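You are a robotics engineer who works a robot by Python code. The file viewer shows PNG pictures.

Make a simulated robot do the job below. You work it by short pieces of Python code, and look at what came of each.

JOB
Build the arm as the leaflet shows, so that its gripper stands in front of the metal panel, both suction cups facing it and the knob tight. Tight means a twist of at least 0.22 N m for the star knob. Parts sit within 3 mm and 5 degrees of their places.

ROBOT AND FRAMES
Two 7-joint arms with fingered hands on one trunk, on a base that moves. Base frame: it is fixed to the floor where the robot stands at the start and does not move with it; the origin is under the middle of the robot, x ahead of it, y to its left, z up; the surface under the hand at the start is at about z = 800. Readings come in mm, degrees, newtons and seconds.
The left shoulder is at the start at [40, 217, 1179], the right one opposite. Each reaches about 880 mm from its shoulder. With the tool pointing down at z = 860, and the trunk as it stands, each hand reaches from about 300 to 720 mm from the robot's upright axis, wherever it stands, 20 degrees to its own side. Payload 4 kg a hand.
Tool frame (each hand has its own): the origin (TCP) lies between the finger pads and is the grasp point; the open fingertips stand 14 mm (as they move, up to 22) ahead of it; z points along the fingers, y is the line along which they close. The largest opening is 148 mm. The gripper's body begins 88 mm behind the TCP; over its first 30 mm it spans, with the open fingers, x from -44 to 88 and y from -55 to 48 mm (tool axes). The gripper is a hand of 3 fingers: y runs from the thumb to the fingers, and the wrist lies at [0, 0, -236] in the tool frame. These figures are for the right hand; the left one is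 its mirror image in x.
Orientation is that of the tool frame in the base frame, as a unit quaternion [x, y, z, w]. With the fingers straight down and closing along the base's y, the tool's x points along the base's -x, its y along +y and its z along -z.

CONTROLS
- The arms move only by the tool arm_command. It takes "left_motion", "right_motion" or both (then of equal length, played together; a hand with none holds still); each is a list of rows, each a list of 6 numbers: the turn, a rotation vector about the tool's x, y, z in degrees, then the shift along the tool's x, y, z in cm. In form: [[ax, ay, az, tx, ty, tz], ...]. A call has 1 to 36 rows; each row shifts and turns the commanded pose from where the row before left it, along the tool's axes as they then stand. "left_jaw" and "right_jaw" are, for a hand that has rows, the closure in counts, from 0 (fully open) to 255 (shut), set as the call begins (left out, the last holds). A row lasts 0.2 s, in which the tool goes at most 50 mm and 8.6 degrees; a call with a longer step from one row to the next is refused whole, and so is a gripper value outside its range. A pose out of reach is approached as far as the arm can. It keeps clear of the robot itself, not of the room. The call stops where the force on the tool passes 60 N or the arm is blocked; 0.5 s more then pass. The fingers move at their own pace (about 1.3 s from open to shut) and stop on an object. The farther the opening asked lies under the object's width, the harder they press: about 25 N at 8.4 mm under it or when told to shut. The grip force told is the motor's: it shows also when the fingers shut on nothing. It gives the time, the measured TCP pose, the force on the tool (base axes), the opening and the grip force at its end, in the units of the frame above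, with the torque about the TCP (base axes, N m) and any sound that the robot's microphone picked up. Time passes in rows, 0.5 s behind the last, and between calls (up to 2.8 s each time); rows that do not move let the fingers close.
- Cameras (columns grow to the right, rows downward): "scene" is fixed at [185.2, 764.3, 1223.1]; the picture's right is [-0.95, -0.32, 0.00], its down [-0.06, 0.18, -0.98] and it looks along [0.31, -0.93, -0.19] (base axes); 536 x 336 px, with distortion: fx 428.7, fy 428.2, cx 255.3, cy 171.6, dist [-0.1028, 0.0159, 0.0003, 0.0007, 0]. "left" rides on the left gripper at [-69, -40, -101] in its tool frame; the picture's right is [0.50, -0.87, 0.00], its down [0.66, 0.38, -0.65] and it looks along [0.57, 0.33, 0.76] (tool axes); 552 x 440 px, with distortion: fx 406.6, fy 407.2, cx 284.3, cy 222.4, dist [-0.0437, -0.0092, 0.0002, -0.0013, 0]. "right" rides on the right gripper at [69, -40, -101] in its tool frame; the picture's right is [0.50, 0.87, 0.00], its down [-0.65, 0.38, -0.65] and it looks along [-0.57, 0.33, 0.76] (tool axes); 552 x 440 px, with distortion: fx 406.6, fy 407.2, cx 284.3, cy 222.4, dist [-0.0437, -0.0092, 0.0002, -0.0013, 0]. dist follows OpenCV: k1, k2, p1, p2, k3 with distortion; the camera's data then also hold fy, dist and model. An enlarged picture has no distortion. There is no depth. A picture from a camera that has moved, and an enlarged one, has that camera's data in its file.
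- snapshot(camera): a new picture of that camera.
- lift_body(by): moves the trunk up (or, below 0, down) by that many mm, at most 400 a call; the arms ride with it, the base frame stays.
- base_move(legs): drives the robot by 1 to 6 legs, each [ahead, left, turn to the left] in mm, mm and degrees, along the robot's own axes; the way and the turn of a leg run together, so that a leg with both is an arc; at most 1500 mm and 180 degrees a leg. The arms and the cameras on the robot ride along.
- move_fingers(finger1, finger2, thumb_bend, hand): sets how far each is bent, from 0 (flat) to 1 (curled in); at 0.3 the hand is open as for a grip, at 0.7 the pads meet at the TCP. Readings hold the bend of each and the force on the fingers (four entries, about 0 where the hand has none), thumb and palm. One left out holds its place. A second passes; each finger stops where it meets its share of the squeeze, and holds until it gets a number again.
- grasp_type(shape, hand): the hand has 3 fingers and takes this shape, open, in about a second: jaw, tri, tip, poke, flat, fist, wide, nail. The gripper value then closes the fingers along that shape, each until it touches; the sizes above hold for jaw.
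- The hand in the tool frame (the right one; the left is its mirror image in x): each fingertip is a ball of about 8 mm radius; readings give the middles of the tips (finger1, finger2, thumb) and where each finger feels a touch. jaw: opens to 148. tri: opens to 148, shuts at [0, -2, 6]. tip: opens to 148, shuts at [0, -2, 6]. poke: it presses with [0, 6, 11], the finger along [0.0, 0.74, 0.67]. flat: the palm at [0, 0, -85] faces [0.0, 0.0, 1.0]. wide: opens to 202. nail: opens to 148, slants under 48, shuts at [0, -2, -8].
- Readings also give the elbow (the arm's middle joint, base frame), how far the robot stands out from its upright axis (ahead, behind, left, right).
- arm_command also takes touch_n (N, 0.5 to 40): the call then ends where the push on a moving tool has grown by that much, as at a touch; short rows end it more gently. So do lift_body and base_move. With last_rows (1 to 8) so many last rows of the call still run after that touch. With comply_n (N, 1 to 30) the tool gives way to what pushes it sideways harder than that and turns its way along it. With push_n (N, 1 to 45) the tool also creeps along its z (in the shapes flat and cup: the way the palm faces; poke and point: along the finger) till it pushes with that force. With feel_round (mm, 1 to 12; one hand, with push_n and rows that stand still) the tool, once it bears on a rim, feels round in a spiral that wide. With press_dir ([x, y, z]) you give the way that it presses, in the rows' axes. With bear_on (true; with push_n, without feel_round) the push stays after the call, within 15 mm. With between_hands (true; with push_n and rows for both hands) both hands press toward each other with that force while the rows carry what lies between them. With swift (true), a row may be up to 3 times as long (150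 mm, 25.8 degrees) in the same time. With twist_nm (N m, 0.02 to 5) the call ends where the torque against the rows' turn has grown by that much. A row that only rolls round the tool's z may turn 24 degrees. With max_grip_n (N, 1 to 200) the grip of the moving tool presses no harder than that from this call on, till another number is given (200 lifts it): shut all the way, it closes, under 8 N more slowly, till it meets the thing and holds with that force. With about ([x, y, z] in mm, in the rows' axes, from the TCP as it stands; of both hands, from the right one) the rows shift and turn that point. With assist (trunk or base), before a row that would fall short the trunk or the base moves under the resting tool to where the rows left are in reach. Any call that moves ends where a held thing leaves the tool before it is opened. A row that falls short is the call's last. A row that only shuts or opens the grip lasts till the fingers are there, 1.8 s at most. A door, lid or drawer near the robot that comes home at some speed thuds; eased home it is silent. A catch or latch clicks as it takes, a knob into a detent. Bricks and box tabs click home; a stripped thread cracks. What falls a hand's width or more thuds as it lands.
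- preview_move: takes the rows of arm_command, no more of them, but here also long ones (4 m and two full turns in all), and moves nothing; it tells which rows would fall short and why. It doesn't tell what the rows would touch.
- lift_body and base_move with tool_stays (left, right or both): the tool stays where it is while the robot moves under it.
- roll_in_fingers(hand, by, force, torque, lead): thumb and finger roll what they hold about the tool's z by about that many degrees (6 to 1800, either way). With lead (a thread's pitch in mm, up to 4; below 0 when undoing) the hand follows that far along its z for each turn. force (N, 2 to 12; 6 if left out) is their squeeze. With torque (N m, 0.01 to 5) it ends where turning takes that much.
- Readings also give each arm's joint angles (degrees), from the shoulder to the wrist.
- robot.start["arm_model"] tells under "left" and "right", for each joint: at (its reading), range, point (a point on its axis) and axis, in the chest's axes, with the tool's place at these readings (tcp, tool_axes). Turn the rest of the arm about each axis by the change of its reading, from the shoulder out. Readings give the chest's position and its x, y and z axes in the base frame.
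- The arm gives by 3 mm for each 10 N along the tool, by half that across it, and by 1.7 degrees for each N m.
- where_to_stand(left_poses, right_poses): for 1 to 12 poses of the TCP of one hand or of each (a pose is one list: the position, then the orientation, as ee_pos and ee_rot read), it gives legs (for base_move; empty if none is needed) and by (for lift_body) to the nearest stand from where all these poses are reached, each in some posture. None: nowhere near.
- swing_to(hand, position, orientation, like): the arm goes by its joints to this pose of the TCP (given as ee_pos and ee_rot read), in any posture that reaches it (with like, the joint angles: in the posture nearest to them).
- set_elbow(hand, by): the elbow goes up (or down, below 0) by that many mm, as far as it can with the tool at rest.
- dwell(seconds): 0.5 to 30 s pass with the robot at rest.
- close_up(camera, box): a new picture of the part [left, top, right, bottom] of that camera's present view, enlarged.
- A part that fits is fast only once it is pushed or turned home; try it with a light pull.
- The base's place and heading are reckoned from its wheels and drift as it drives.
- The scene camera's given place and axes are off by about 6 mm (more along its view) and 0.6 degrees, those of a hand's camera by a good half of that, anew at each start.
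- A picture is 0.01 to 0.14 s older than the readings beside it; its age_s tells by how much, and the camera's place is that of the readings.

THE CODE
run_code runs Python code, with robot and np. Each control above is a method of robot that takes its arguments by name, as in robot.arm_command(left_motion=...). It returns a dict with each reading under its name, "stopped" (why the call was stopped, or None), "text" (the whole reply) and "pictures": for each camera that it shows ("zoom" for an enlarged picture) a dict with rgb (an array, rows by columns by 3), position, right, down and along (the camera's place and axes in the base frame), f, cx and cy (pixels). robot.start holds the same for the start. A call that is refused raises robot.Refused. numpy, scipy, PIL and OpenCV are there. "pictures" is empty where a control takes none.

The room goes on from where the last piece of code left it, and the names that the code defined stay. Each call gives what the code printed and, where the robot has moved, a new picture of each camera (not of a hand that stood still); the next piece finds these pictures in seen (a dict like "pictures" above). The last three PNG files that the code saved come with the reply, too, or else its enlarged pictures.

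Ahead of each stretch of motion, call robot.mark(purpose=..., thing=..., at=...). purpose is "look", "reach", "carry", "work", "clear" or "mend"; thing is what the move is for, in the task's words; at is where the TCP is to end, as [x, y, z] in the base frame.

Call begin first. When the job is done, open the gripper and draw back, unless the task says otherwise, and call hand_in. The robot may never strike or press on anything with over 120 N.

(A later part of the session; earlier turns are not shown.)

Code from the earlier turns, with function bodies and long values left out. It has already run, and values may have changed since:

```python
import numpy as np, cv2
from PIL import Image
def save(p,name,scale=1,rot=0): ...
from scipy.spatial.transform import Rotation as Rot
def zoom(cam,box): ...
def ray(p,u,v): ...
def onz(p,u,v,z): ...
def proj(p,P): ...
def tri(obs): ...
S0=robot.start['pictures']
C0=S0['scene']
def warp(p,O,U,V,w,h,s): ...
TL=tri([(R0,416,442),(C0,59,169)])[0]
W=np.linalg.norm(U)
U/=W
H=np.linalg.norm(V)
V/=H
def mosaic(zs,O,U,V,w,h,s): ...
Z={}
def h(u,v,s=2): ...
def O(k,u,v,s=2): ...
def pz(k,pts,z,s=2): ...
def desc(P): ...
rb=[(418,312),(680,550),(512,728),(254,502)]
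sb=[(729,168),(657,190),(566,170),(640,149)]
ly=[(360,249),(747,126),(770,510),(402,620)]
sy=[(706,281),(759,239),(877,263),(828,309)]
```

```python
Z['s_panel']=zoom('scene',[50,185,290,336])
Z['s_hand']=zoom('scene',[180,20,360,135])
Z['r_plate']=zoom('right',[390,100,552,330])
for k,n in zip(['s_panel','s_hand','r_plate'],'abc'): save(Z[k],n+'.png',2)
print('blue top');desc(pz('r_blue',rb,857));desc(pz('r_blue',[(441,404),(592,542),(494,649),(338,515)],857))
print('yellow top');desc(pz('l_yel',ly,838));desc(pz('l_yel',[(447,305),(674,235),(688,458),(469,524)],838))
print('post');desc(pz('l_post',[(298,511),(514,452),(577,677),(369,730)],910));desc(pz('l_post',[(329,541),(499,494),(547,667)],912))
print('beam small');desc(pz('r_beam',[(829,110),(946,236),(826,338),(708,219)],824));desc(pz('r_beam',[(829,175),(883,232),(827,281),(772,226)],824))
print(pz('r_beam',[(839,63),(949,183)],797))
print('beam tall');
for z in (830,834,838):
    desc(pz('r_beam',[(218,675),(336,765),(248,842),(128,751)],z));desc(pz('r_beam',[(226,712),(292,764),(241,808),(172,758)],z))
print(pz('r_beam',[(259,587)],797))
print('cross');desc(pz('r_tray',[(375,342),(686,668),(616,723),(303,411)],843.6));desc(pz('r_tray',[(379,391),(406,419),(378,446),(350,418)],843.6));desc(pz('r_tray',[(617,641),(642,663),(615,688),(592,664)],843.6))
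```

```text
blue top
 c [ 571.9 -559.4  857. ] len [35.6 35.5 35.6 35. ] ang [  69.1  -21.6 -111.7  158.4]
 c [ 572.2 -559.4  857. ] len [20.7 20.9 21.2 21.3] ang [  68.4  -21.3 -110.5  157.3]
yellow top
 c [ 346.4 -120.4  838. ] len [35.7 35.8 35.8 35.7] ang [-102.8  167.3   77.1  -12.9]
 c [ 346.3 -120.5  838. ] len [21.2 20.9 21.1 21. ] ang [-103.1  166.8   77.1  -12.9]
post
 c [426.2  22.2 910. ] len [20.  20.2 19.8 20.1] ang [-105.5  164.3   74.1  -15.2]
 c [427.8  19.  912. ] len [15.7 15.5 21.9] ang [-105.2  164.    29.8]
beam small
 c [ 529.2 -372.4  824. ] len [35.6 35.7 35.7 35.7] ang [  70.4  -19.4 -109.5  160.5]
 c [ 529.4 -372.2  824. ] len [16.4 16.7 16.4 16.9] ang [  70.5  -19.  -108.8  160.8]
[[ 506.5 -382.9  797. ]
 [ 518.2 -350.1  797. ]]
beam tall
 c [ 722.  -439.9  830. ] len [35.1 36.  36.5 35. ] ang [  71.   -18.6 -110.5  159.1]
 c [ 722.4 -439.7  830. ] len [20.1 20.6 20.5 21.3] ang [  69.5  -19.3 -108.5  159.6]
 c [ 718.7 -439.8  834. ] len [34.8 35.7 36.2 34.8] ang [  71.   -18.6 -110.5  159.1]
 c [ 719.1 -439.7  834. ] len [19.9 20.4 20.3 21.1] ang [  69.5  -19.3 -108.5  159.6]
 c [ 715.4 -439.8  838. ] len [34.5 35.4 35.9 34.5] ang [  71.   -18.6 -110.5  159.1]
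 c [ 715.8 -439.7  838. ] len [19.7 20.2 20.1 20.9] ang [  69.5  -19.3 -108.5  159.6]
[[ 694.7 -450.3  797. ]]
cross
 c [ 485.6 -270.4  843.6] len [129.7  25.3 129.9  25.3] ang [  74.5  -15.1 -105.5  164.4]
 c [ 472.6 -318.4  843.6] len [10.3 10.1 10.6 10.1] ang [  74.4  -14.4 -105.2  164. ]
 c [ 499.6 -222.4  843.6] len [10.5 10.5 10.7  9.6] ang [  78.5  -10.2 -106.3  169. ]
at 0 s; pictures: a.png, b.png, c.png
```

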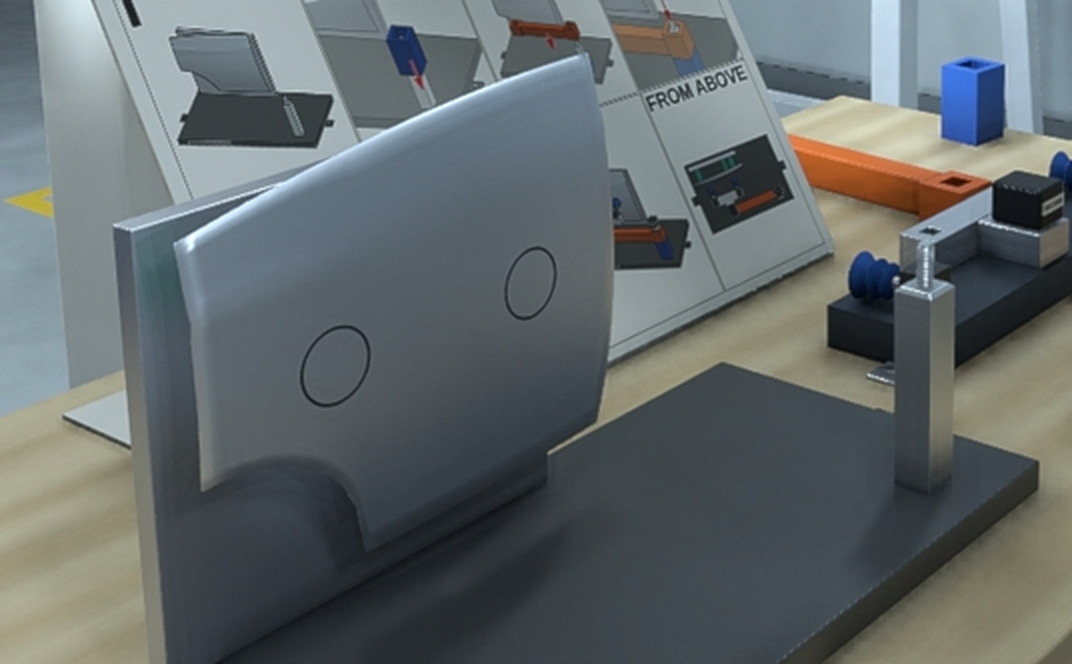

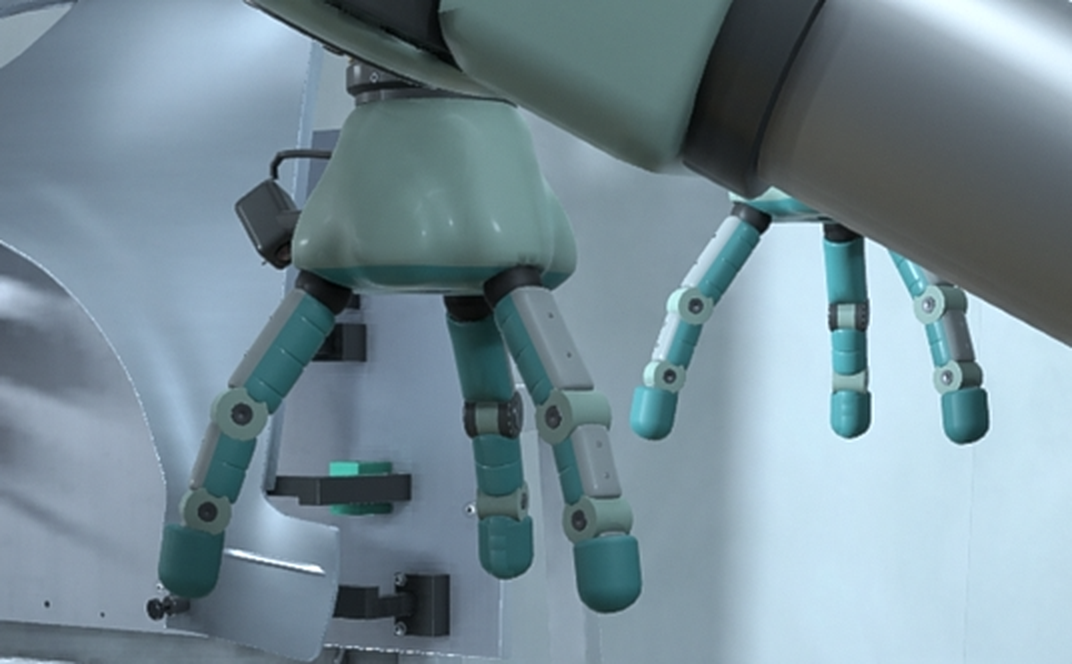

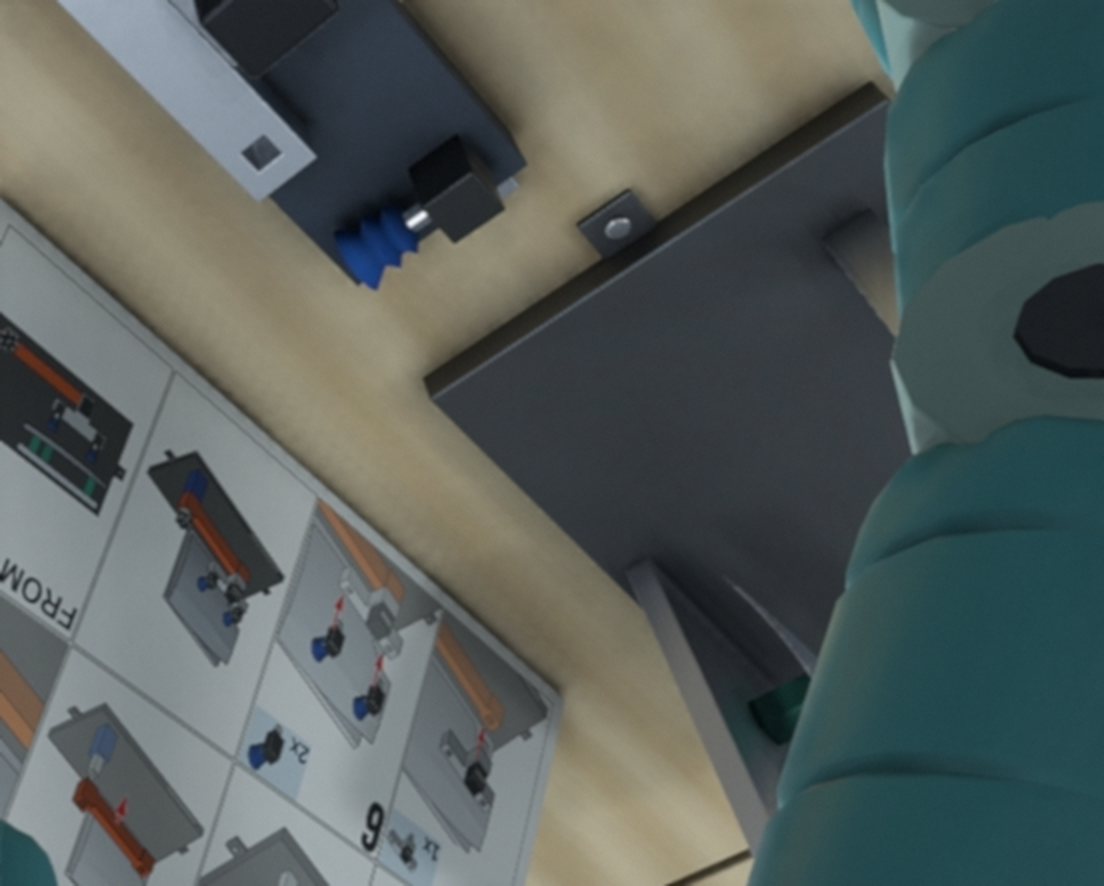

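```python
from scipy.interpolate import PchipInterpolator
from scipy.spatial.transform import Slerp
ST=dict(robot.start)
def upd(r):
    for k,v in r.items():
        if k not in('pictures',): ST[k]=v
    return r
def pose(hand): return np.array(ST[hand+'_ee_pos'],float),Rot.from_quat(ST[hand+'_ee_rot'])
def Rd(psi):
    a=np.radians(psi); y=np.array([np.cos(a),np.sin(a),0]); z=np.array([0,0,-1.]); x=np.cross(y,z)
    return Rot.from_matrix(np.stack([x,y,z],1))
def yaw(R):
    y=R.as_matrix()[:,1]; return np.degrees(np.arctan2(y[1],y[0]))%360
def dv(a): return np.array([np.cos(np.radians(a)),np.sin(np.radians(a)),0])
def rows_from(poses):
    rows=[]
    for (p0,R0),(p1,R1) in zip(poses[:-1],poses[1:]):
        rows.append(list((R0.inv()*R1).as_rotvec(degrees=True))+list(R0.inv().apply(p1-p0)/10))
    return [[float(x) for x in r] for r in rows]
def seq(hand,lst):
    return rows_from([pose(hand)]+[(np.array(p,float),Rd(a)) for p,a in lst])
def pv(hand,lst):
    r=robot.preview_move(**{hand+'_motion':seq(hand,lst)}); print(r['text']); return r
r=pv('right',[([574,-559,940],69),([574,-559,855],69),([574,-559,980],69),([427,22,1010],74.7),([427,22,875],74.7),([427,22,1000],74.7),([560,-380,980],165),([624,-406,950],250),([624,-406,825],250)])
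print(r.keys())
print(robot.where_to_stand(right_poses=[[574,-559,855]+list(Rd(69).as_quat()),[630,-408,825]+list(Rd(250).as_quat()),[480,215,990]+list(Rd(165).as_quat())])['text'])
```

```text
right hand would fall short: row 1, 2, 3, 4, 5, 6, 7, 8, 9 (row 1: joint 1 at its end (1 is at the shoulder); short by 19.0 mm and 1.0 degrees; another posture of the arm reaches the last pose; with assist the robot looks for a place from which the rows are in reach)
right fingertips at the last pose, as now bent (base frame): [[676.0, -467.0, 822.0], [543.0, -419.0, 822.0], [652.0, -328.0, 822.0]]
dict_keys(['stopped', 'text', 'right hand would fall short', 'right fingertips at the last pose, as now bent (base frame)', 'pictures'])
legs: [[0.0, -150.0, 0.0], [0.0, 0.0, 60.0]]
by: 0.0
at 0 s; pictures: scene
```

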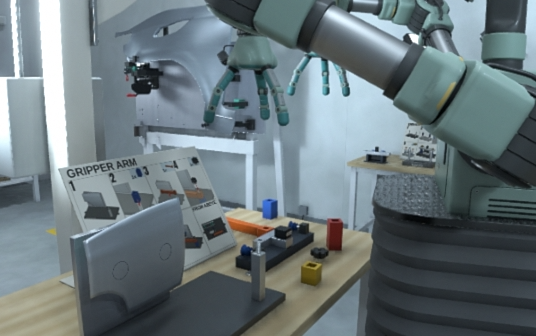

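```python
from scipy.optimize import least_squares
AM=robot.start['arm_model']
def fk(hand,q,dz=0):
    m=AM[hand];R=np.eye(3);t=np.zeros(3);pts=[]
    for i in range(7):
        a=np.array(m['axis'][i]);a=a/np.linalg.norm(a);p=np.array(m['point'][i])
        pts.append(R@p+t)
        Ri=Rot.from_rotvec(a*np.radians(q[i]-m['at'][i])).as_matrix()
        t=t+R@(p-Ri@p);R=R@Ri
    C=np.array(robot.start['chest axes']).T;c=np.array(robot.start['chest position'])+[0,0,dz]
    P=C@(R@np.array(m['tcp'])+t)+c
    return P,C@R@np.array(m['tool_axes']).T,[C@x+c for x in pts]
for hd in('left','right'):
    P,R,_=fk(hd,AM[hd]['at']);print(P,robot.start[hd+'_ee_pos'],Rot.from_matrix(R).as_quat().round(3))
def ik(hand,p,R,q0,dz=0,w=0.03):
    lo,hi=np.array(AM[hand]['range']).T
    def f(q):
        P,M,_=fk(hand,q,dz)
        return np.r_[P-p,5*(R.inv()*Rot.from_matrix(M)).as_rotvec(degrees=True),w*(q-q0)]
    s=least_squares(f,np.clip(q0,lo+1,hi-1),bounds=(lo,hi))
    return s.x,np.linalg.norm(s.fun[:3]),fk(hand,s.x,dz)[2][3]
q0=np.array([90,40,-80,60,-100,100,50.])
for dz in (0,-70):
  print('dz',dz)
  for p,a in [([574,-559,940],69),([574,-559,855],69),([574,-559,855],159),([427,22,1010],74.7),([427,22,875],74.7),([427,22,875],164.7),([624,-406,825],250),([624,-406,825],190),([453,118,980],165),([453,118,980],105),([354,-257,825],160),([480,215,990],165),([480,215,990],105),([420,-370,850],105),([505,158,990],105)]:
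    print(p,a,*ik('right',np.array(p,float),Rd(a),q0,dz))
```

```text
[ 447.   -20.7 1176.4] [452.8, -22.8, 1174.7] [-0.  1. -0.  0.]
[ 379.7 -393.9 1224.5] [385.5, -396.0, 1221.1] [ 0.  1. -0.  0.]
dz 0
[574, -559, 940] 69 [  91.7   46.5  -97.2   32.3 -118.1  106.4   62.9] 0.014750608059170986 [ 312.4 -461.2 1183.3]
[574, -559, 855] 69 [  81.3   43.2  -92.9   25.3 -113.9   96.5   63.5] 0.031206837255321 [ 322.7 -444.9 1133.9]
[574, -559, 855] 159 [  82.2   43.2  -96.8   25.5 -110.2   95.3  -26. ] 0.10132146544995868 [ 322.9 -445.1 1136.3]
[427, 22, 1010] 74.7 [  91.1   10.   -78.9  101.1 -131.1  125.9  152.4] 0.02645220027286492 [ 404.1 -251.1 1191.5]
[427, 22, 875] 74.7 [  73.7   10.4  -82.   101.  -146.3  120.9  152.3] 0.025620622480178847 [ 390.6 -253.4 1080.8]
[427, 22, 875] 164.7 [  85.1   10.5  -96.6  101.  -127.3  100.7   75.3] 0.013469988776081613 [ 402.3 -254.2 1144.7]
[624, -406, 825] 250 [  82.2   34.5 -101.7   39.9 -107.8   89.   -91.2] 0.07169038946432908 [ 353.3 -399.4 1129.6]
[624, -406, 825] 190 [  81.4   34.6  -99.1   39.9 -110.3   90.1  -31.6] 0.046551505105699824 [ 352.6 -399.8 1126.7]
[453, 118, 980] 165 [  97.7   -4.9  -93.7   80.2 -114.9  105.3   66.4] 0.0068122821644071374 [ 397.7 -155.6 1225.7]
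[453, 118, 980] 105 [  93.3   -4.9  -87.6   80.2 -124.3  113.3  123. ] 0.01763509589539577 [ 400.1 -155.9 1201.2]
[354, -257, 825] 160 [  74.9   57.8  -97.1  129.4 -138.    95.9   64.7] 0.019398436354460195 [ 250.7 -510.  1118.3]
[480, 215, 990] 165 [  96.2  -23.   -90.2   48.8 -120.2  111.    50.8] 4.6003506402401575 [ 362.   -46.4 1213.6]
[480, 215, 990] 105 [  96.1  -23.   -90.    48.8 -120.4  111.1  110.7] 4.590799545439506 [ 362.   -46.4 1213.3]
[420, -370, 850] 105 [  75.5   66.9  -89.   110.8 -129.1   96.5   90.4] 0.02017134775855852 [ 205.  -540.9 1136.5]
[505, 158, 990] 105 [  96.6  -15.1  -91.6   55.  -118.8  110.8  109.1] 0.010364001210010158 [ 382.1  -92.7 1217.5]
dz -70
[574, -559, 940] 69 [ 100.2   44.6 -102.2   28.7 -120.4  115.2   56.4] 0.02758870022176943 [ 316.8 -452.3 1152.4]
[574, -559, 855] 69 [  89.8   46.4  -96.4   32.1 -117.5  104.6   63.6] 0.01463046052947768 [ 312.9 -460.7 1104.9]
[574, -559, 855] 159 [  91.3   46.3 -101.5   32.2 -112.6  102.8  -25.6] 0.06284313262994298 [ 313.2 -460.4 1109.2]
[427, 22, 1010] 74.7 [ 100.8    9.6  -78.5   97.1 -122.7  127.1  149.9] 0.025998993730537746 [ 396.9 -248.6 1183.1]
[427, 22, 875] 74.7 [  82.5   10.3  -80.2  102.3 -138.8  124.1  152.9] 0.026262016387243153 [ 401.6 -252.7 1066.3]
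[427, 22, 875] 164.7 [  93.    10.8  -93.5  102.3 -120.6  104.6   73.7] 0.012667492223391157 [ 403.4 -255.9 1126.4]
[624, -406, 825] 250 [  90.5   37.2 -104.9   46.  -108.4   95.7  -91. ] 0.05625239447424914 [ 348.1 -414.3 1104.1]
[624, -406, 825] 190 [  89.5   37.3 -102.    46.  -111.1   97.1  -31.5] 0.03523175255571362 [ 347.6 -414.9 1100.2]
[453, 118, 980] 165 [ 105.5   -5.3  -91.6   77.2 -109.9  110.3   61.7] 0.00520336810519654 [ 387.4 -153.3 1204.9]
[453, 118, 980] 105 [ 102.    -5.3  -86.5   77.2 -117.8  116.6  119.4] 0.016376827710364274 [ 392.  -153.  1186.1]
[354, -257, 825] 160 [  84.6   59.2  -94.2  133.2 -130.3  103.2   62.1] 0.01806693797794775 [ 250.9 -515.3 1086.9]
[480, 215, 990] 165 [ 104.9  -23.   -90.1   46.5 -114.2  115.    46.9] 7.898014157395154 [ 352.9  -46.4 1192.5]
[480, 215, 990] 105 [ 104.9  -23.   -90.    46.5 -114.3  115.1  106.9] 7.889016753980946 [ 352.9  -46.4 1192.4]
[420, -370, 850] 105 [  85.2   68.2  -88.3  113.1 -126.7  106.9   85.9] 0.01872184108426425 [ 202.4 -544.8 1096.1]
[505, 158, 990] 105 [ 104.8  -16.4  -91.4   50.1 -114.4  116.3  103.1] 0.009350050472279698 [ 370.2  -84.8 1195.3]
at 0 s; pictures: none, as the robot has not moved
```

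```python
L0=S0['left']
save(zoom('scene',[340,150,536,336]),'a.png',2)
save(zoom('left',[230,50,552,400]),'b.png',2)
print('table edge',onz(L0,0,178,799),onz(L0,505,60,799),onz(C0,372,240,799),onz(C0,280,335,799))
print(tri([(L0,297,348),(C0,374,205)]),tri([(L0,512,278),(C0,380,175)]))
tg=[([574,-559,855],159),([574,-559,855],69),([427,22,1010],74.7),([427,22,875],164.7),([630,-408,825],250),([453,118,980],165),([354,-257,825],160),([480,215,990],165),([480,215,920],165),([420,-370,850],105),([505,158,990],105),([550,250,990],105),([550,250,940],105)]
for turn,sh in ((15,[0,60,0]),(20,[0,30,0]),(25,[0,0,0])):
  print(turn,sh)
  Rb=Rot.from_euler('z',-turn,degrees=True)
  for p,a in tg:
    print(p,a,*ik('right',Rb.apply(np.array(p,float)-sh),Rd(a-turn),q0,0))
qa=np.array(AM['right']['at']);qb=np.array([85,70,-95,50,-115,105,60.])
for s in np.linspace(0,1,9):
    P,M,pts=fk('right',qa+(qb-qa)*s);print(P,M[:,2].round(2)*100,pts[3])
```

```text
table edge [442.4 454.2 799. ] [ 252.4 -207.3  799. ] [ 235.4 -434.8  799. ] [358.  112.2 799. ]
(array([ 210.2,  103.6, 1050.1]), [np.float64(4.471527860751906), np.float64(4.471527860751842)]) (array([ 212.6, -100.4, 1055.6]), [np.float64(1.2327087178576628), np.float64(1.232708717857754)])
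15 [0, 60, 0]
[574, -559, 855] 159 [  76.8   64.4  -93.    20.9 -106.7   95.1  -37.1] 0.15357190912922028 [ 219.  -533.3 1135.4]
[574, -559, 855] 69 [  76.1   64.3  -90.3   20.5 -108.9   95.7   52.5] 0.051305682528307923 [ 219.6 -532.7 1134.2]
[427, 22, 1010] 74.7 [  87.7   36.8  -73.3  121.2 -131.3  131.1  157.6] 0.031383671078348586 [ 349.4 -412.2 1175. ]
[427, 22, 875] 164.7 [  82.2   38.1  -93.7  121.1 -132.2  103.8   81.3] 0.018600078991367404 [ 342.1 -418.8 1135.6]
[630, -408, 825] 250 [  79.7   61.6  -99.4   49.1 -106.6   86.6  -93.7] 0.04739971720464621 [ 234.9 -524.1 1138.3]
[453, 118, 980] 165 [  96.3   23.1  -91.6  105.4 -119.   108.5   77.4] 0.013738396025906388 [ 385.2 -332.3 1216. ]
[354, -257, 825] 160 [  70.5   88.5  -98.9  135.7 -135.8   84.2   61.5] 0.02278788178414702 [  74.8 -581.1 1161.5]
[480, 215, 990] 165 [  98.1    7.5  -93.7   82.6 -115.9  107.3   70.5] 0.007911836067475662 [ 402.  -234.7 1228.8]
[480, 215, 920] 165 [  90.5    7.5  -95.2   83.1 -120.8  102.5   73.6] 0.009266403534848915 [ 405.4 -234.9 1179.5]
[420, -370, 850] 105 [  76.9   95.   -96.4  113.3 -121.6   85.2   84.7] 0.022519040778263416 [  36.9 -583.2 1176.1]
[505, 158, 990] 105 [  93.5   16.1  -86.7   87.6 -125.4  115.9  123.1] 0.019218939265640583 [ 397.8 -289.4 1202.6]
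[550, 250, 990] 105 [  95.9   -2.1  -92.3   54.1 -120.1  111.6  109.9] 0.010186625851136721 [ 401.4 -173.1 1215.3]
[550, 250, 940] 105 [  90.6   -1.9  -92.    55.  -122.7  107.6  112.5] 0.011188471772345034 [ 403.5 -174.9 1181.4]
20 [0, 30, 0]
[574, -559, 855] 159 [  76.    79.3  -93.8   45.4 -106.1   90.3  -20.8] 0.024509712502249967 [ 133.5 -570.  1153.5]
[574, -559, 855] 69 [  74.1   79.3  -90.8   45.4 -107.3   91.    69. ] 0.009559791311175988 [ 133.1 -570.  1151.8]
[427, 22, 1010] 74.7 [  86.6   37.7  -71.8  122.3 -132.4  132.8  161.5] 0.03243426752654621 [ 346.  -417.4 1170.4]
[427, 22, 875] 164.7 [  81.4   39.4  -92.8  122.3 -133.   104.8   85.7] 0.01951942305954755 [ 337.2 -425.2 1132.3]
[630, -408, 825] 250 [  79.4   70.2  -99.5   60.7 -107.9   84.7  -84.8] 0.031123244674480546 [ 187.6 -550.4 1146.3]
[453, 118, 980] 165 [  95.9   24.6  -91.2  105.6 -119.6  109.2   80.7] 0.014403764956054908 [ 382.2 -341.7 1213.9]
[354, -257, 825] 160 [  69.7   90.8 -100.8  140.3 -138.8   83.6   69.7] 0.02551132850314705 [  60.3 -582.4 1165.2]
[480, 215, 990] 165 [  97.9    9.3  -93.7   81.9 -116.4  107.8   72.9] 0.008269615020466978 [ 401.5 -245.9 1227.4]
[480, 215, 920] 165 [  90.3    9.3  -94.9   82.3 -121.1  102.9   75.9] 0.009617386569898145 [ 404.7 -246.2 1178.3]
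[420, -370, 850] 105 [  78.5  100.3  -99.6  119.2 -122.9   84.    90.9] 0.024615285039327122 [   2.8 -581.4 1181.3]
[505, 158, 990] 105 [  93.1   18.1  -86.2   87.8 -126.2  116.6  125.9] 0.01982307296822745 [ 395.2 -301.9 1200.4]
[550, 250, 990] 105 [  95.8   -0.   -92.2   53.5 -120.6  111.9  112. ] 0.010530377225880185 [ 402.9 -186.6 1214.5]
[550, 250, 940] 105 [  90.4    0.3  -91.8   54.4 -123.   107.8  114.6] 0.01157203301086925 [ 404.8 -188.6 1180.8]
25 [0, 0, 0]
[574, -559, 855] 159 [  74.9   89.   -94.9   58.2 -104.6   86.7  -11.6] 0.012702228096094587 [  74.1 -581.4 1166.9]
[574, -559, 855] 69 [  74.6   89.   -94.6   58.2 -104.6   86.7   78.4] 0.01669995267074551 [  74.1 -581.4 1166.9]
[427, 22, 1010] 74.7 [  85.7   38.7  -70.4  123.1 -133.5  134.4  165.1] 0.03330656420180433 [ 342.2 -422.8 1166.2]
[427, 22, 875] 164.7 [  80.6   40.6  -91.9  123.  -133.7  105.6   89.7] 0.020302822522249814 [ 332.1 -431.7 1129.5]
[630, -408, 825] 250 [  78.1   77.6  -98.6   69.6 -109.1   83.2  -77.6] 0.024079119209267953 [ 143.8 -567.1 1152.4]
[453, 118, 980] 165 [  95.6   26.3  -90.9  105.4 -120.2  109.8   83.7] 0.01494532986934873 [ 378.6 -351.6 1211.8]
[354, -257, 825] 160 [  68.5   92.4 -102.4  144.  -141.7   83.1   77.5] 1.2448920813183562 [  50.  -582.9 1167.8]
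[480, 215, 990] 165 [  97.7   11.1  -93.7   80.9 -116.8  108.2   74.8] 0.008513582220850809 [ 400.5 -257.6 1226.1]
[480, 215, 920] 165 [  90.1   11.2  -94.7   81.3 -121.4  103.2   77.9] 0.009861680631756142 [ 403.5 -258.2 1177.3]
[420, -370, 850] 105 [  80.8  105.4 -103.1  124.4 -124.9   83.7   96.4] 0.026583519669013272 [ -29.5 -576.7 1183.3]
[505, 158, 990] 105 [  92.8   20.2  -85.7   87.7 -126.9  117.3  128.4] 0.020322757353341103 [ 392.  -314.7 1198.5]
[550, 250, 990] 105 [  95.6    2.1  -92.2   52.4 -120.9  112.1  113.7] 0.010742278836669675 [ 403.9 -200.3 1213.7]
[550, 250, 940] 105 [  90.4    2.4  -91.6   53.3 -123.3  108.   116.3] 0.01183063566800587 [ 405.6 -202.3 1180.3]
[ 379.7 -393.9 1224.5] [   0.   -0. -100.] [ 114.4 -477.4 1425.5]
[ 363.3 -491.6 1216.7] [ 11.   6. -99.] [  64.8 -514.1 1391.7]
[ 339.  -572.4 1178.6] [ 18.  12. -98.] [  31.7 -543.7 1344.4]
[ 320.3 -627.7 1115.8] [ 21.  18. -96.] [  18.5 -565.3 1290.2]
[ 315.8 -655.5 1041.6] [ 20.  24. -95.] [  26.3 -578.4 1237.2]
[ 327.4 -660.8  970.9] [ 15.  28. -95.] [  52.9 -582.7 1192.9]
[ 352.1 -654.3  916.5] [  8.  28. -96.] [  93.7 -578.9 1163.5]
[ 385.4 -648.4  887.3] [ -0.  22. -98.] [ 142.4 -567.5 1153. ]
[ 423.4 -653.6  890.1] [ -7.   8. -99.] [ 191.7 -549.7 1163. ]
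at 0 s; pictures: a.png, b.png
```

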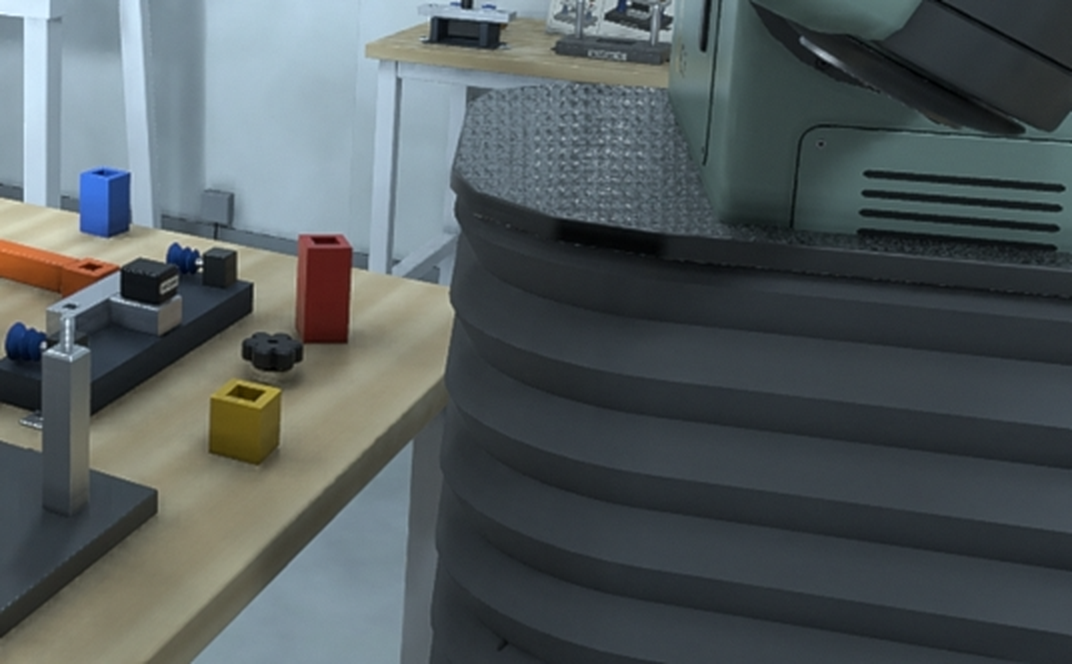

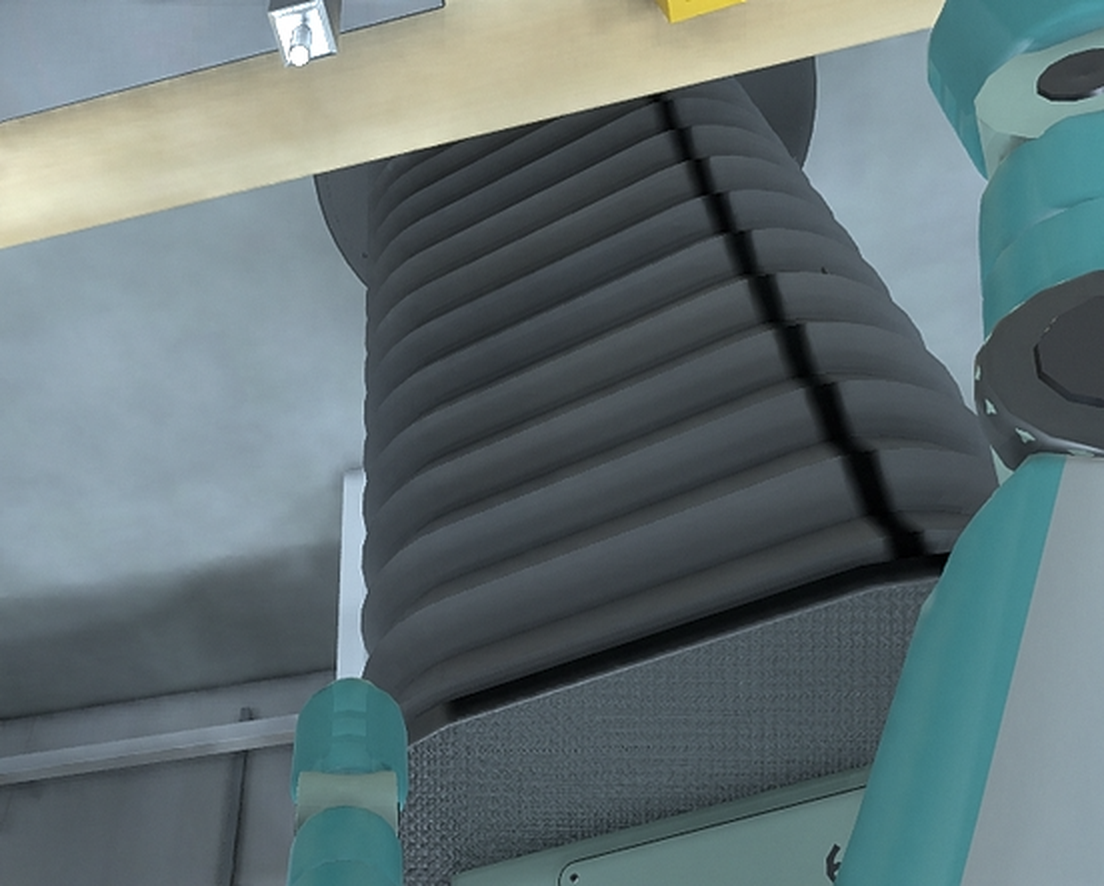

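```python
SH={}   # shots: name -> (camera kind, picture, tcp pose)
def keep(tag,pics):
    for cam,p in pics.items():
        if cam=='zoom': continue
        SH[tag+'_'+cam]=dict(cam=cam,p=p,pose=(pose(cam) if cam!='scene' else None))
keep('t0',S0)
def show(r,hand='right'):
    upd(r)
    p,R=pose(hand)
    print('stopped',r.get('stopped'),'| t',r.get('t'),'| pos',p,'yaw %.2f'%yaw(R),'zaxis',(R.as_matrix()[:,2]*1000).round(1),'F',r[hand+'_force'],'T',r[hand+'_ft_torque'])
    print('  gap',r[hand+'_finger_gap'],'grip',r[hand+'_finger_force'],'ff',r[hand+'_finger forces'],'tips',r[hand+'_fingertips'],'q',r[hand+'_joint angles'])
    known=set(robot.start.keys())
    for k,v in r.items():
        if k not in known: print('  ',k,':',v)
    return r
robot.mark(purpose='reach',thing='blue spacer',at=[574,-559,855])
r=robot.base_move(legs=[[0,25,18]])
upd(r);print(r['text'])
```

```text
t: 1.9
left_ee_pos: [433.1, 146.3, 1174.8]
left_ee_rot: [-0.158, 0.987, 0.001, -0.001]
left_force: [0.6, -0.4, 0.2]
left_ft_torque: [-0.03, -0.01, 0.01]
left_finger_gap: 147.8
left_finger_force: 0.0
left_shape: jaw
left_bend: [0.3, 0.3, 0.3]
left_finger forces: [0.0, 0.0, 0.0, 0.0, 0.0, 0.0]
left_fingertips: [[-70.9, 41.4, 6.1], [70.9, 41.3, 5.1], [-0.3, -82.3, 6.5]]
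left_joint angles: [117.6, 8.3, -86.6, 82.9, -107.0, 124.3, -55.6]
left_elbow: [263.6, 365.9, 1350.9]
right_ee_pos: [484.4, -230.6, 1221.4]
right_ee_rot: [-0.157, 0.988, 0.001, 0.0]
right_force: [0.4, -0.5, -1.4]
right_ft_torque: [-0.02, -0.01, 0.01]
right_finger_gap: 147.9
right_finger_force: 0.1
right_shape: jaw
right_bend: [0.3, 0.3, 0.3]
right_finger forces: [0.1, 0.0, 0.0, 0.0, 0.1, 0.0]
right_fingertips: [[70.9, 41.0, 6.3], [-70.9, 41.8, 6.3], [-0.2, -81.7, 6.1]]
right_joint angles: [-11.0, 132.5, 25.1, 97.2, -84.8, 113.4, 75.0]
right_elbow: [254.7, -392.9, 1426.3]
trunk travel left (down, up): [-350.0, 156.0]
robot x, y, heading: [-4.6, 26.5, 18.1]
stands out: [547.0, 276.0, 300.0, 558.0]
chest position: [1.4, 25.4, 1178.3]
chest axes: [[0.9506, 0.3103, -0.004], [-0.3103, 0.9506, 0.001], [0.0041, 0.0003, 1.0]]
at 2 s; pictures: scene, right, left
```

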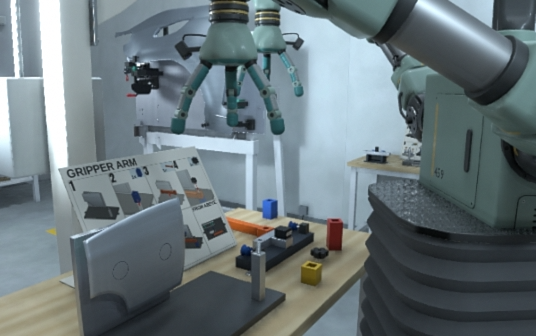

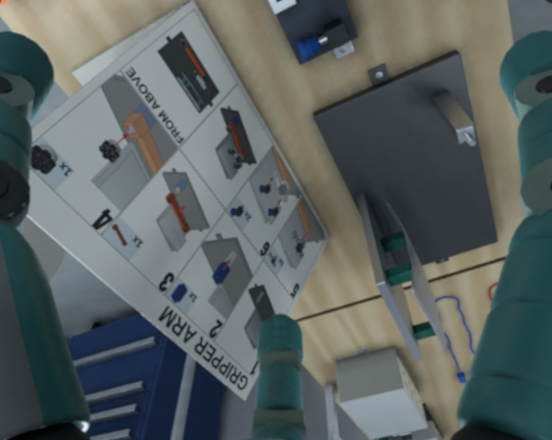

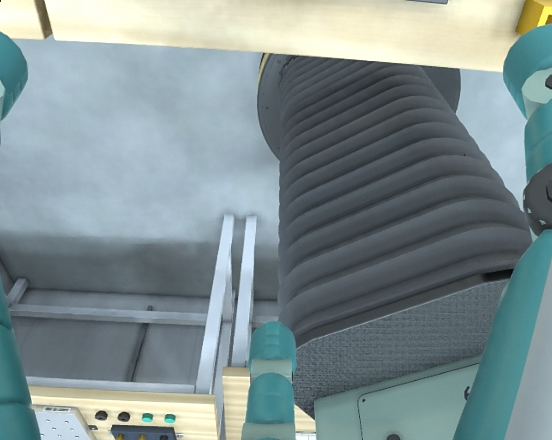

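```python
keep('t1',seen)
Z['r1_post']=zoom('right',[395,40,515,160])
Z['r1_cup']=zoom('right',[260,0,400,125])
Z['r1_panel']=zoom('right',[330,180,510,370])
for k,n in zip(['r1_post','r1_cup','r1_panel'],'abc'): save(Z[k],n+'.png',2)
for k,s in SH.items():
    if s['pose'] is not None:
        p,R=s['pose'];P=s['p']
        print(k,R.inv().apply(P['position']-p),R.inv().apply(P['along'])*1000,R.inv().apply(P['right'])*1000)
```

```text
t0_right [  70.2  -40.8 -101.5] [-568.   326.6  755.4] [500.8 865.5   2.4]
t0_left [-66.4 -40.2 -99.7] [564.6 327.2 757.7] [ 501.4 -865.2    0. ]
t1_right [  69.2  -39.7 -101.9] [-565.9  326.5  757.1] [499.7 866.3  -0.1]
t1_left [ -65.8  -41.1 -100.4] [566.  324.1 758. ] [ 499.2 -866.5   -2.3]
at 2 s; pictures: a.png, b.png, c.png
```

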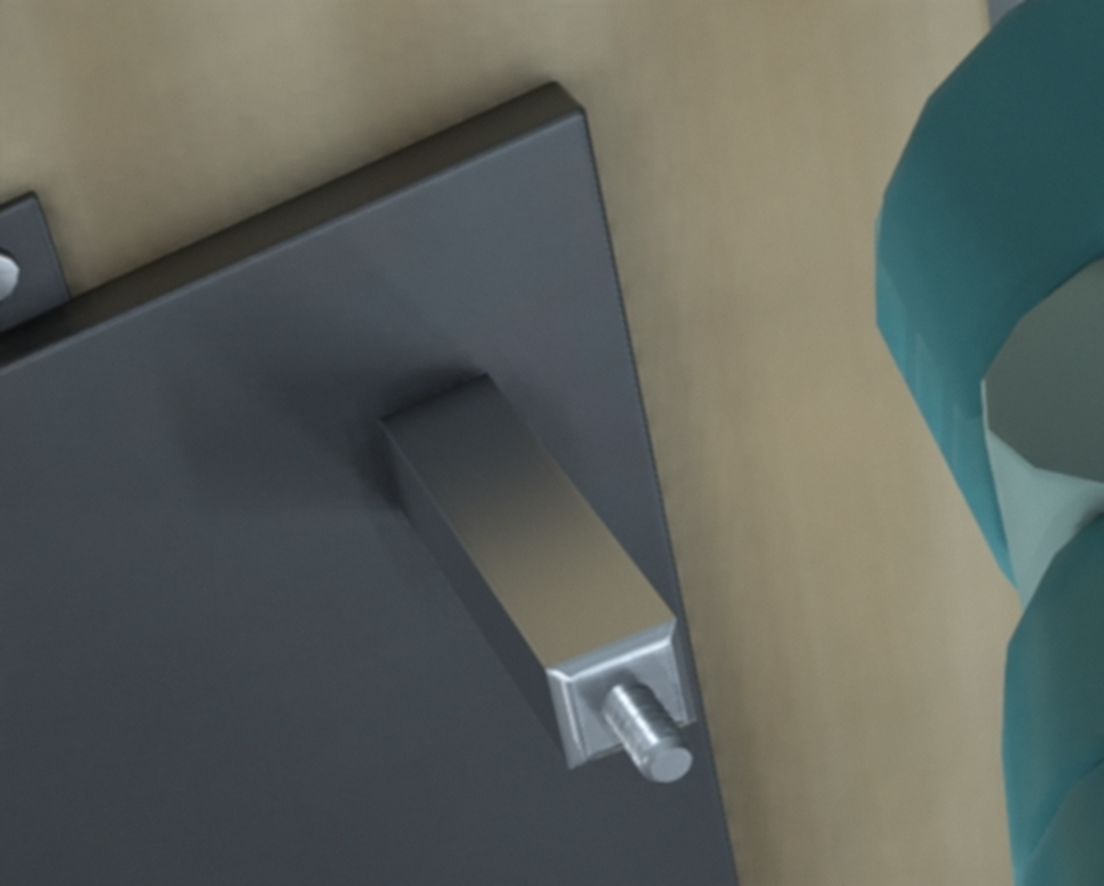

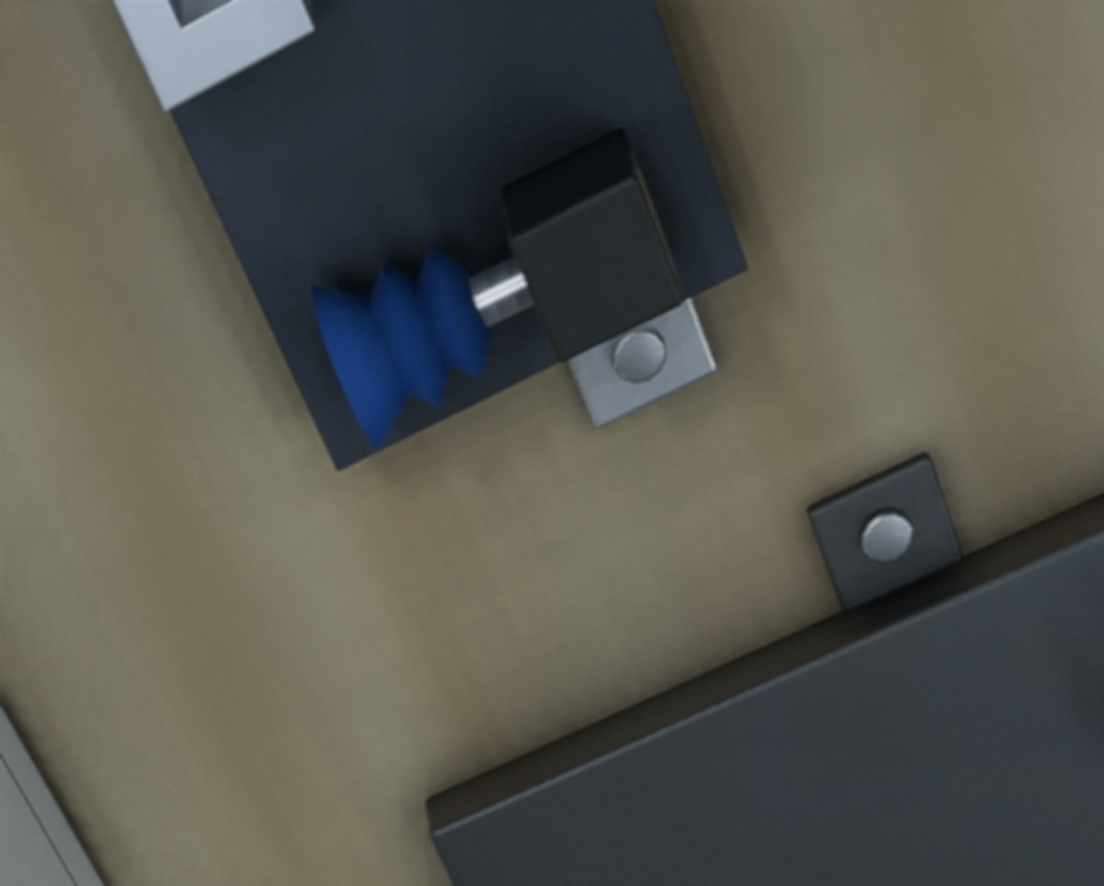

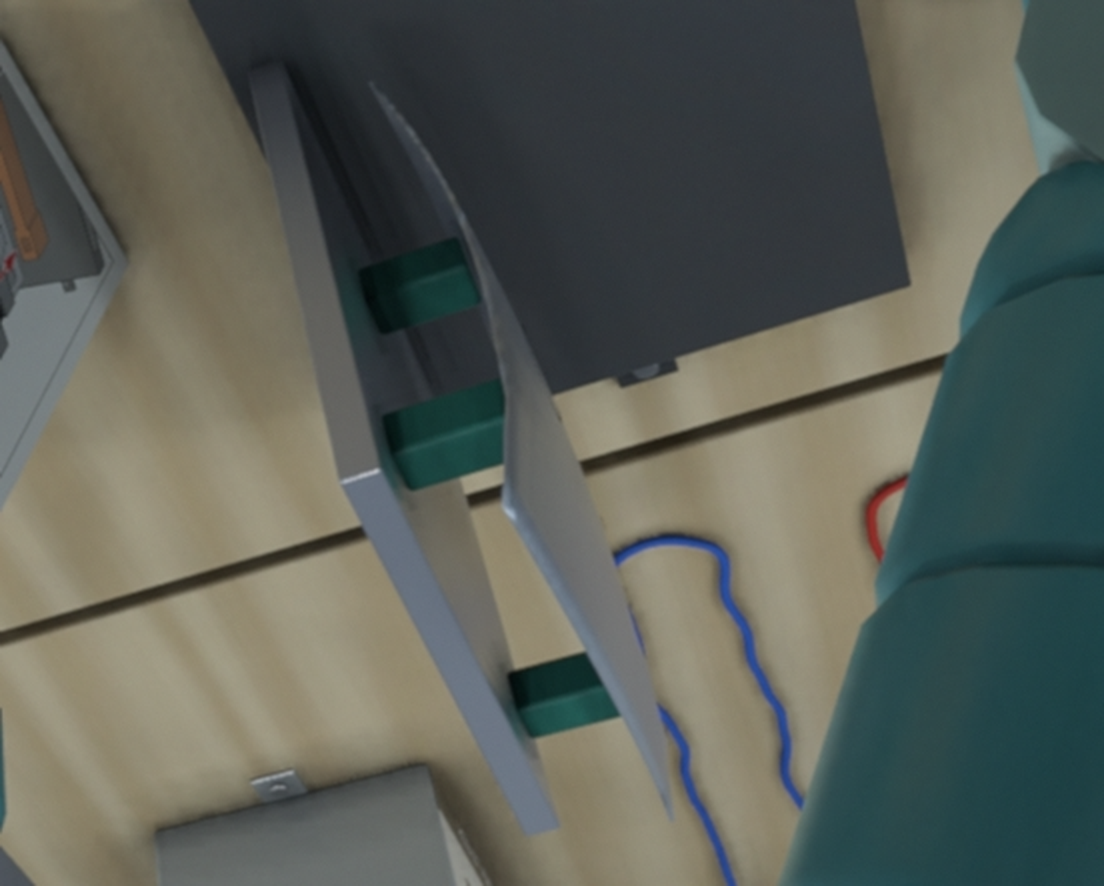

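```python
zs=[zoom('right',b) for b in ([20,90,130,200],[80,90,190,200],[130,20,240,130],[80,160,190,270],[140,150,250,260],[190,90,300,200],[220,150,330,260],[150,220,260,330],[220,210,330,320])]
m=mosaic(zs,TL,U,V,W,H,3.6)
Image.fromarray(m).save('a.png')
```

```text
at 2 s; pictures: a.png
```

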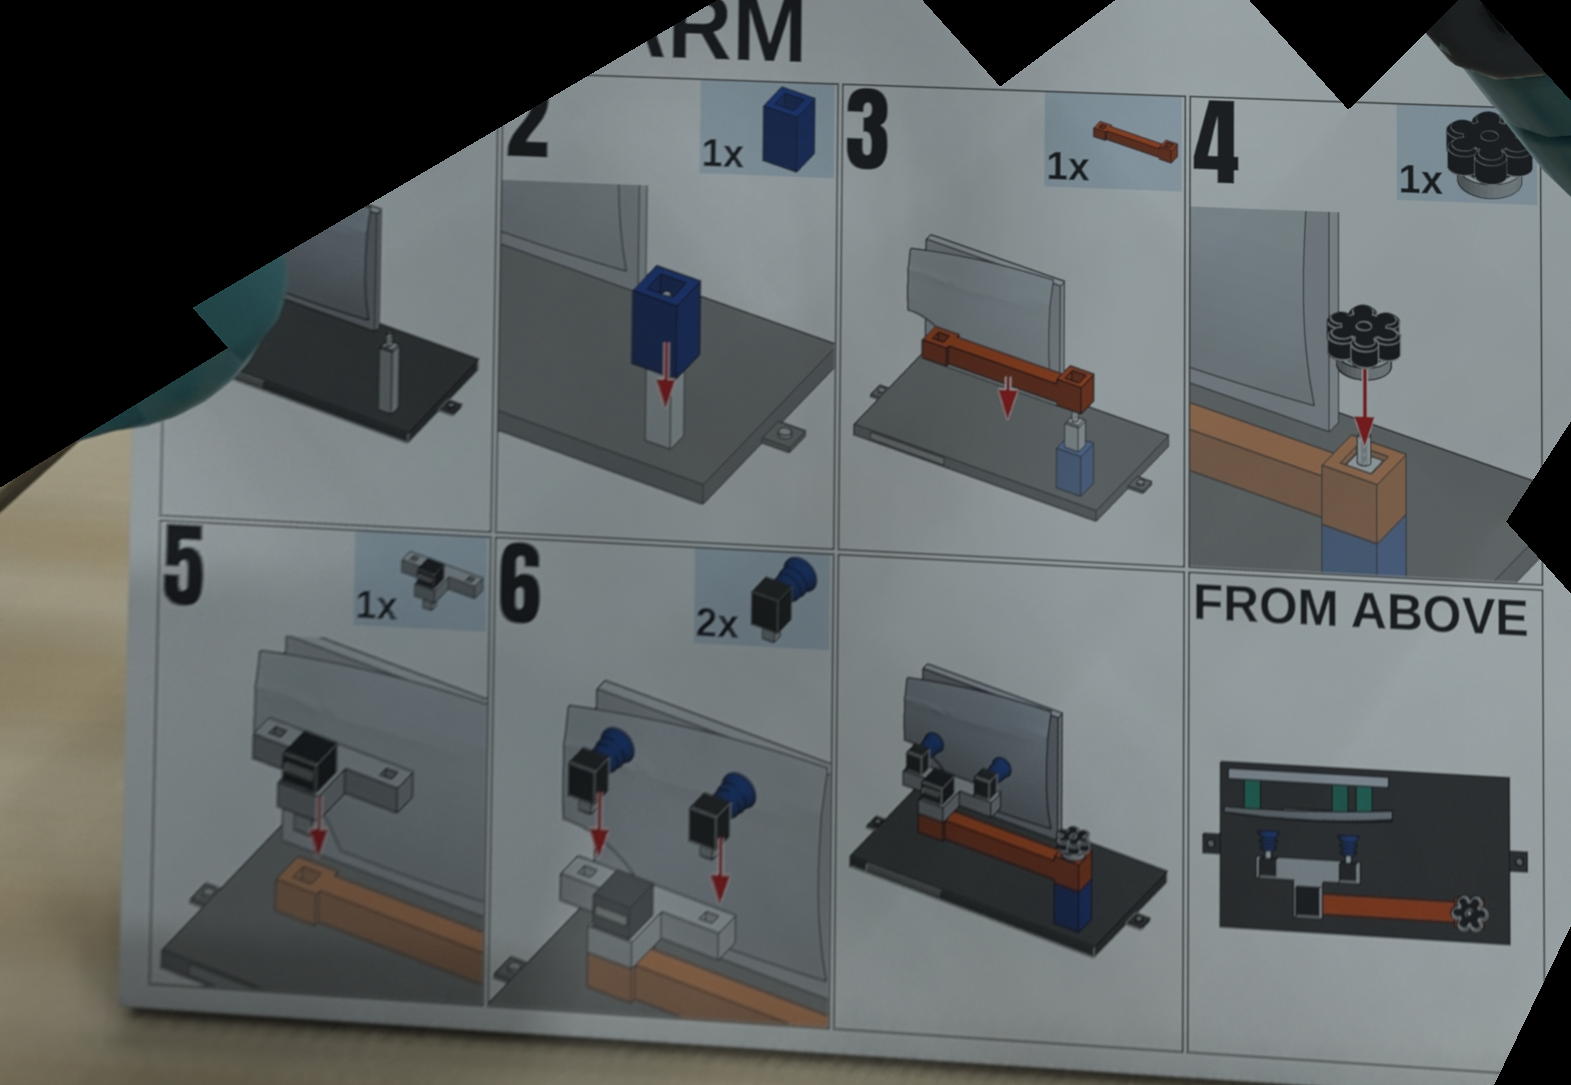

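```python
def fkb(hand,q):
    P,M,pts=fk(hand,q)
    C0_=np.array(robot.start['chest axes']).T;c0=np.array(robot.start['chest position'])
    C1=np.array(ST['chest axes']).T;c1=np.array(ST['chest position'])
    T=C1@C0_.T
    return T@(P-c0)+c1,T@M,[T@(x-c0)+c1 for x in pts]
def ikb(hand,p,R,q0,w=0.03):
    lo,hi=np.array(AM[hand]['range']).T
    def f(q):
        P,M,_=fkb(hand,q)
        return np.r_[P-p,5*(R.inv()*Rot.from_matrix(M)).as_rotvec(degrees=True),w*(q-q0)]
    s=least_squares(f,np.clip(q0,lo+1,hi-1),bounds=(lo,hi))
    return s.x,np.linalg.norm(s.fun[:3]),fkb(hand,s.x)[2][3]
print(tri([O('r1_post',671,764),O('s_post',360,88)]),tri([O('r1_post',671,764),O('l_post',422,685)]))
print('panel top',tri([O('r1_panel',510,508),O('s_panel',587,55)]),tri([O('r1_panel',672,822),O('s_panel',175,243)]))
qb,e,el=ikb('right',np.array([574,-562,975.]),Rd(159),np.array([90,70,-95,45,-110,100,-20.]));print(qb,e,el)
qa=np.array(ST['right_joint angles'])
for s in np.linspace(0,1,9):
    P,M,pts=fkb('right',qa+(qb-qa)*s);print(P,M[:,2].round(2)*100,pts[3])
```

```text
(array([426.7,  18.4, 929.8]), [np.float64(1.599722400724952), np.float64(1.5997224007249815)]) (array([424.3,  24.5, 922. ]), [np.float64(0.9224780170224292), np.float64(0.9224780170223527)])
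panel top (array([ 564.4,   80.2, 1022.7]), [np.float64(0.965997532834466), np.float64(0.9659975328341213)]) (array([ 616. ,  282. , 1000.7]), [np.float64(0.9250673953710757), np.float64(0.9250673953707536)])
[ 102.2   77.6 -100.6   46.1 -126.3  113.5  -29.9] 0.009143177315730026 [ 311.5 -467.6 1196.7]
[ 480.2 -229.9 1224.1] [   0.    0. -100.] [ 254.4 -391.7 1425.7]
[ 492.6 -336.4 1231. ] [ 11.   7. -99.] [ 209.8 -441.4 1397.6]
[ 488.8 -431.8 1205.3] [ 18.  12. -98.] [ 179.8 -480.4 1353.4]
[ 482.2 -502.1 1151.7] [ 20.  18. -96.] [ 168.4 -506.6 1301.4]
[ 482.8 -541.8 1084.3] [ 19.  22. -96.] [ 176.2 -519.2 1250.4]
[ 494.4 -555.5 1020.4] [ 14.  24. -96.] [ 200.6 -519.2 1209.1]
[ 516.2 -554.5  974.6] [  8.  22. -97.] [ 236.2 -508.4 1184.3]
[ 544.5 -552.9  957.3] [  3.  14. -99.] [ 275.7 -490.1 1179.9]
[ 574. -562.  975.] [   0.    0. -100.] [ 311.5 -467.6 1196.7]
at 2 s; pictures: none, as the robot has not moved
```

```python
robot.mark(purpose='reach',thing='blue spacer',at=[574,-562,855])
r=show(robot.swing_to(hand='right',position=[574,-562,975],orientation=[float(x) for x in Rd(159).as_quat()],like=[float(x) for x in qb]))
```

```text
stopped None | t 7.4 | pos [ 574.  -561.4  975.6] yaw 159.06 zaxis [   -3.3    -2.3 -1000. ] F [0.0, 0.0, -0.2] T [-0.01, -0.03, 0.01]
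  gap 147.9 grip 0.1 ff [0.1, 0.0, 0.0, 0.1, 0.1, 0.1] tips [[70.9, 41.0, 6.3], [-70.9, 41.8, 6.3], [-0.2, -81.7, 6.1]] q [97.5, 78.9, -92.5, 49.0, -130.9, 115.9, -29.6]
at 7 s; pictures: scene, right
```

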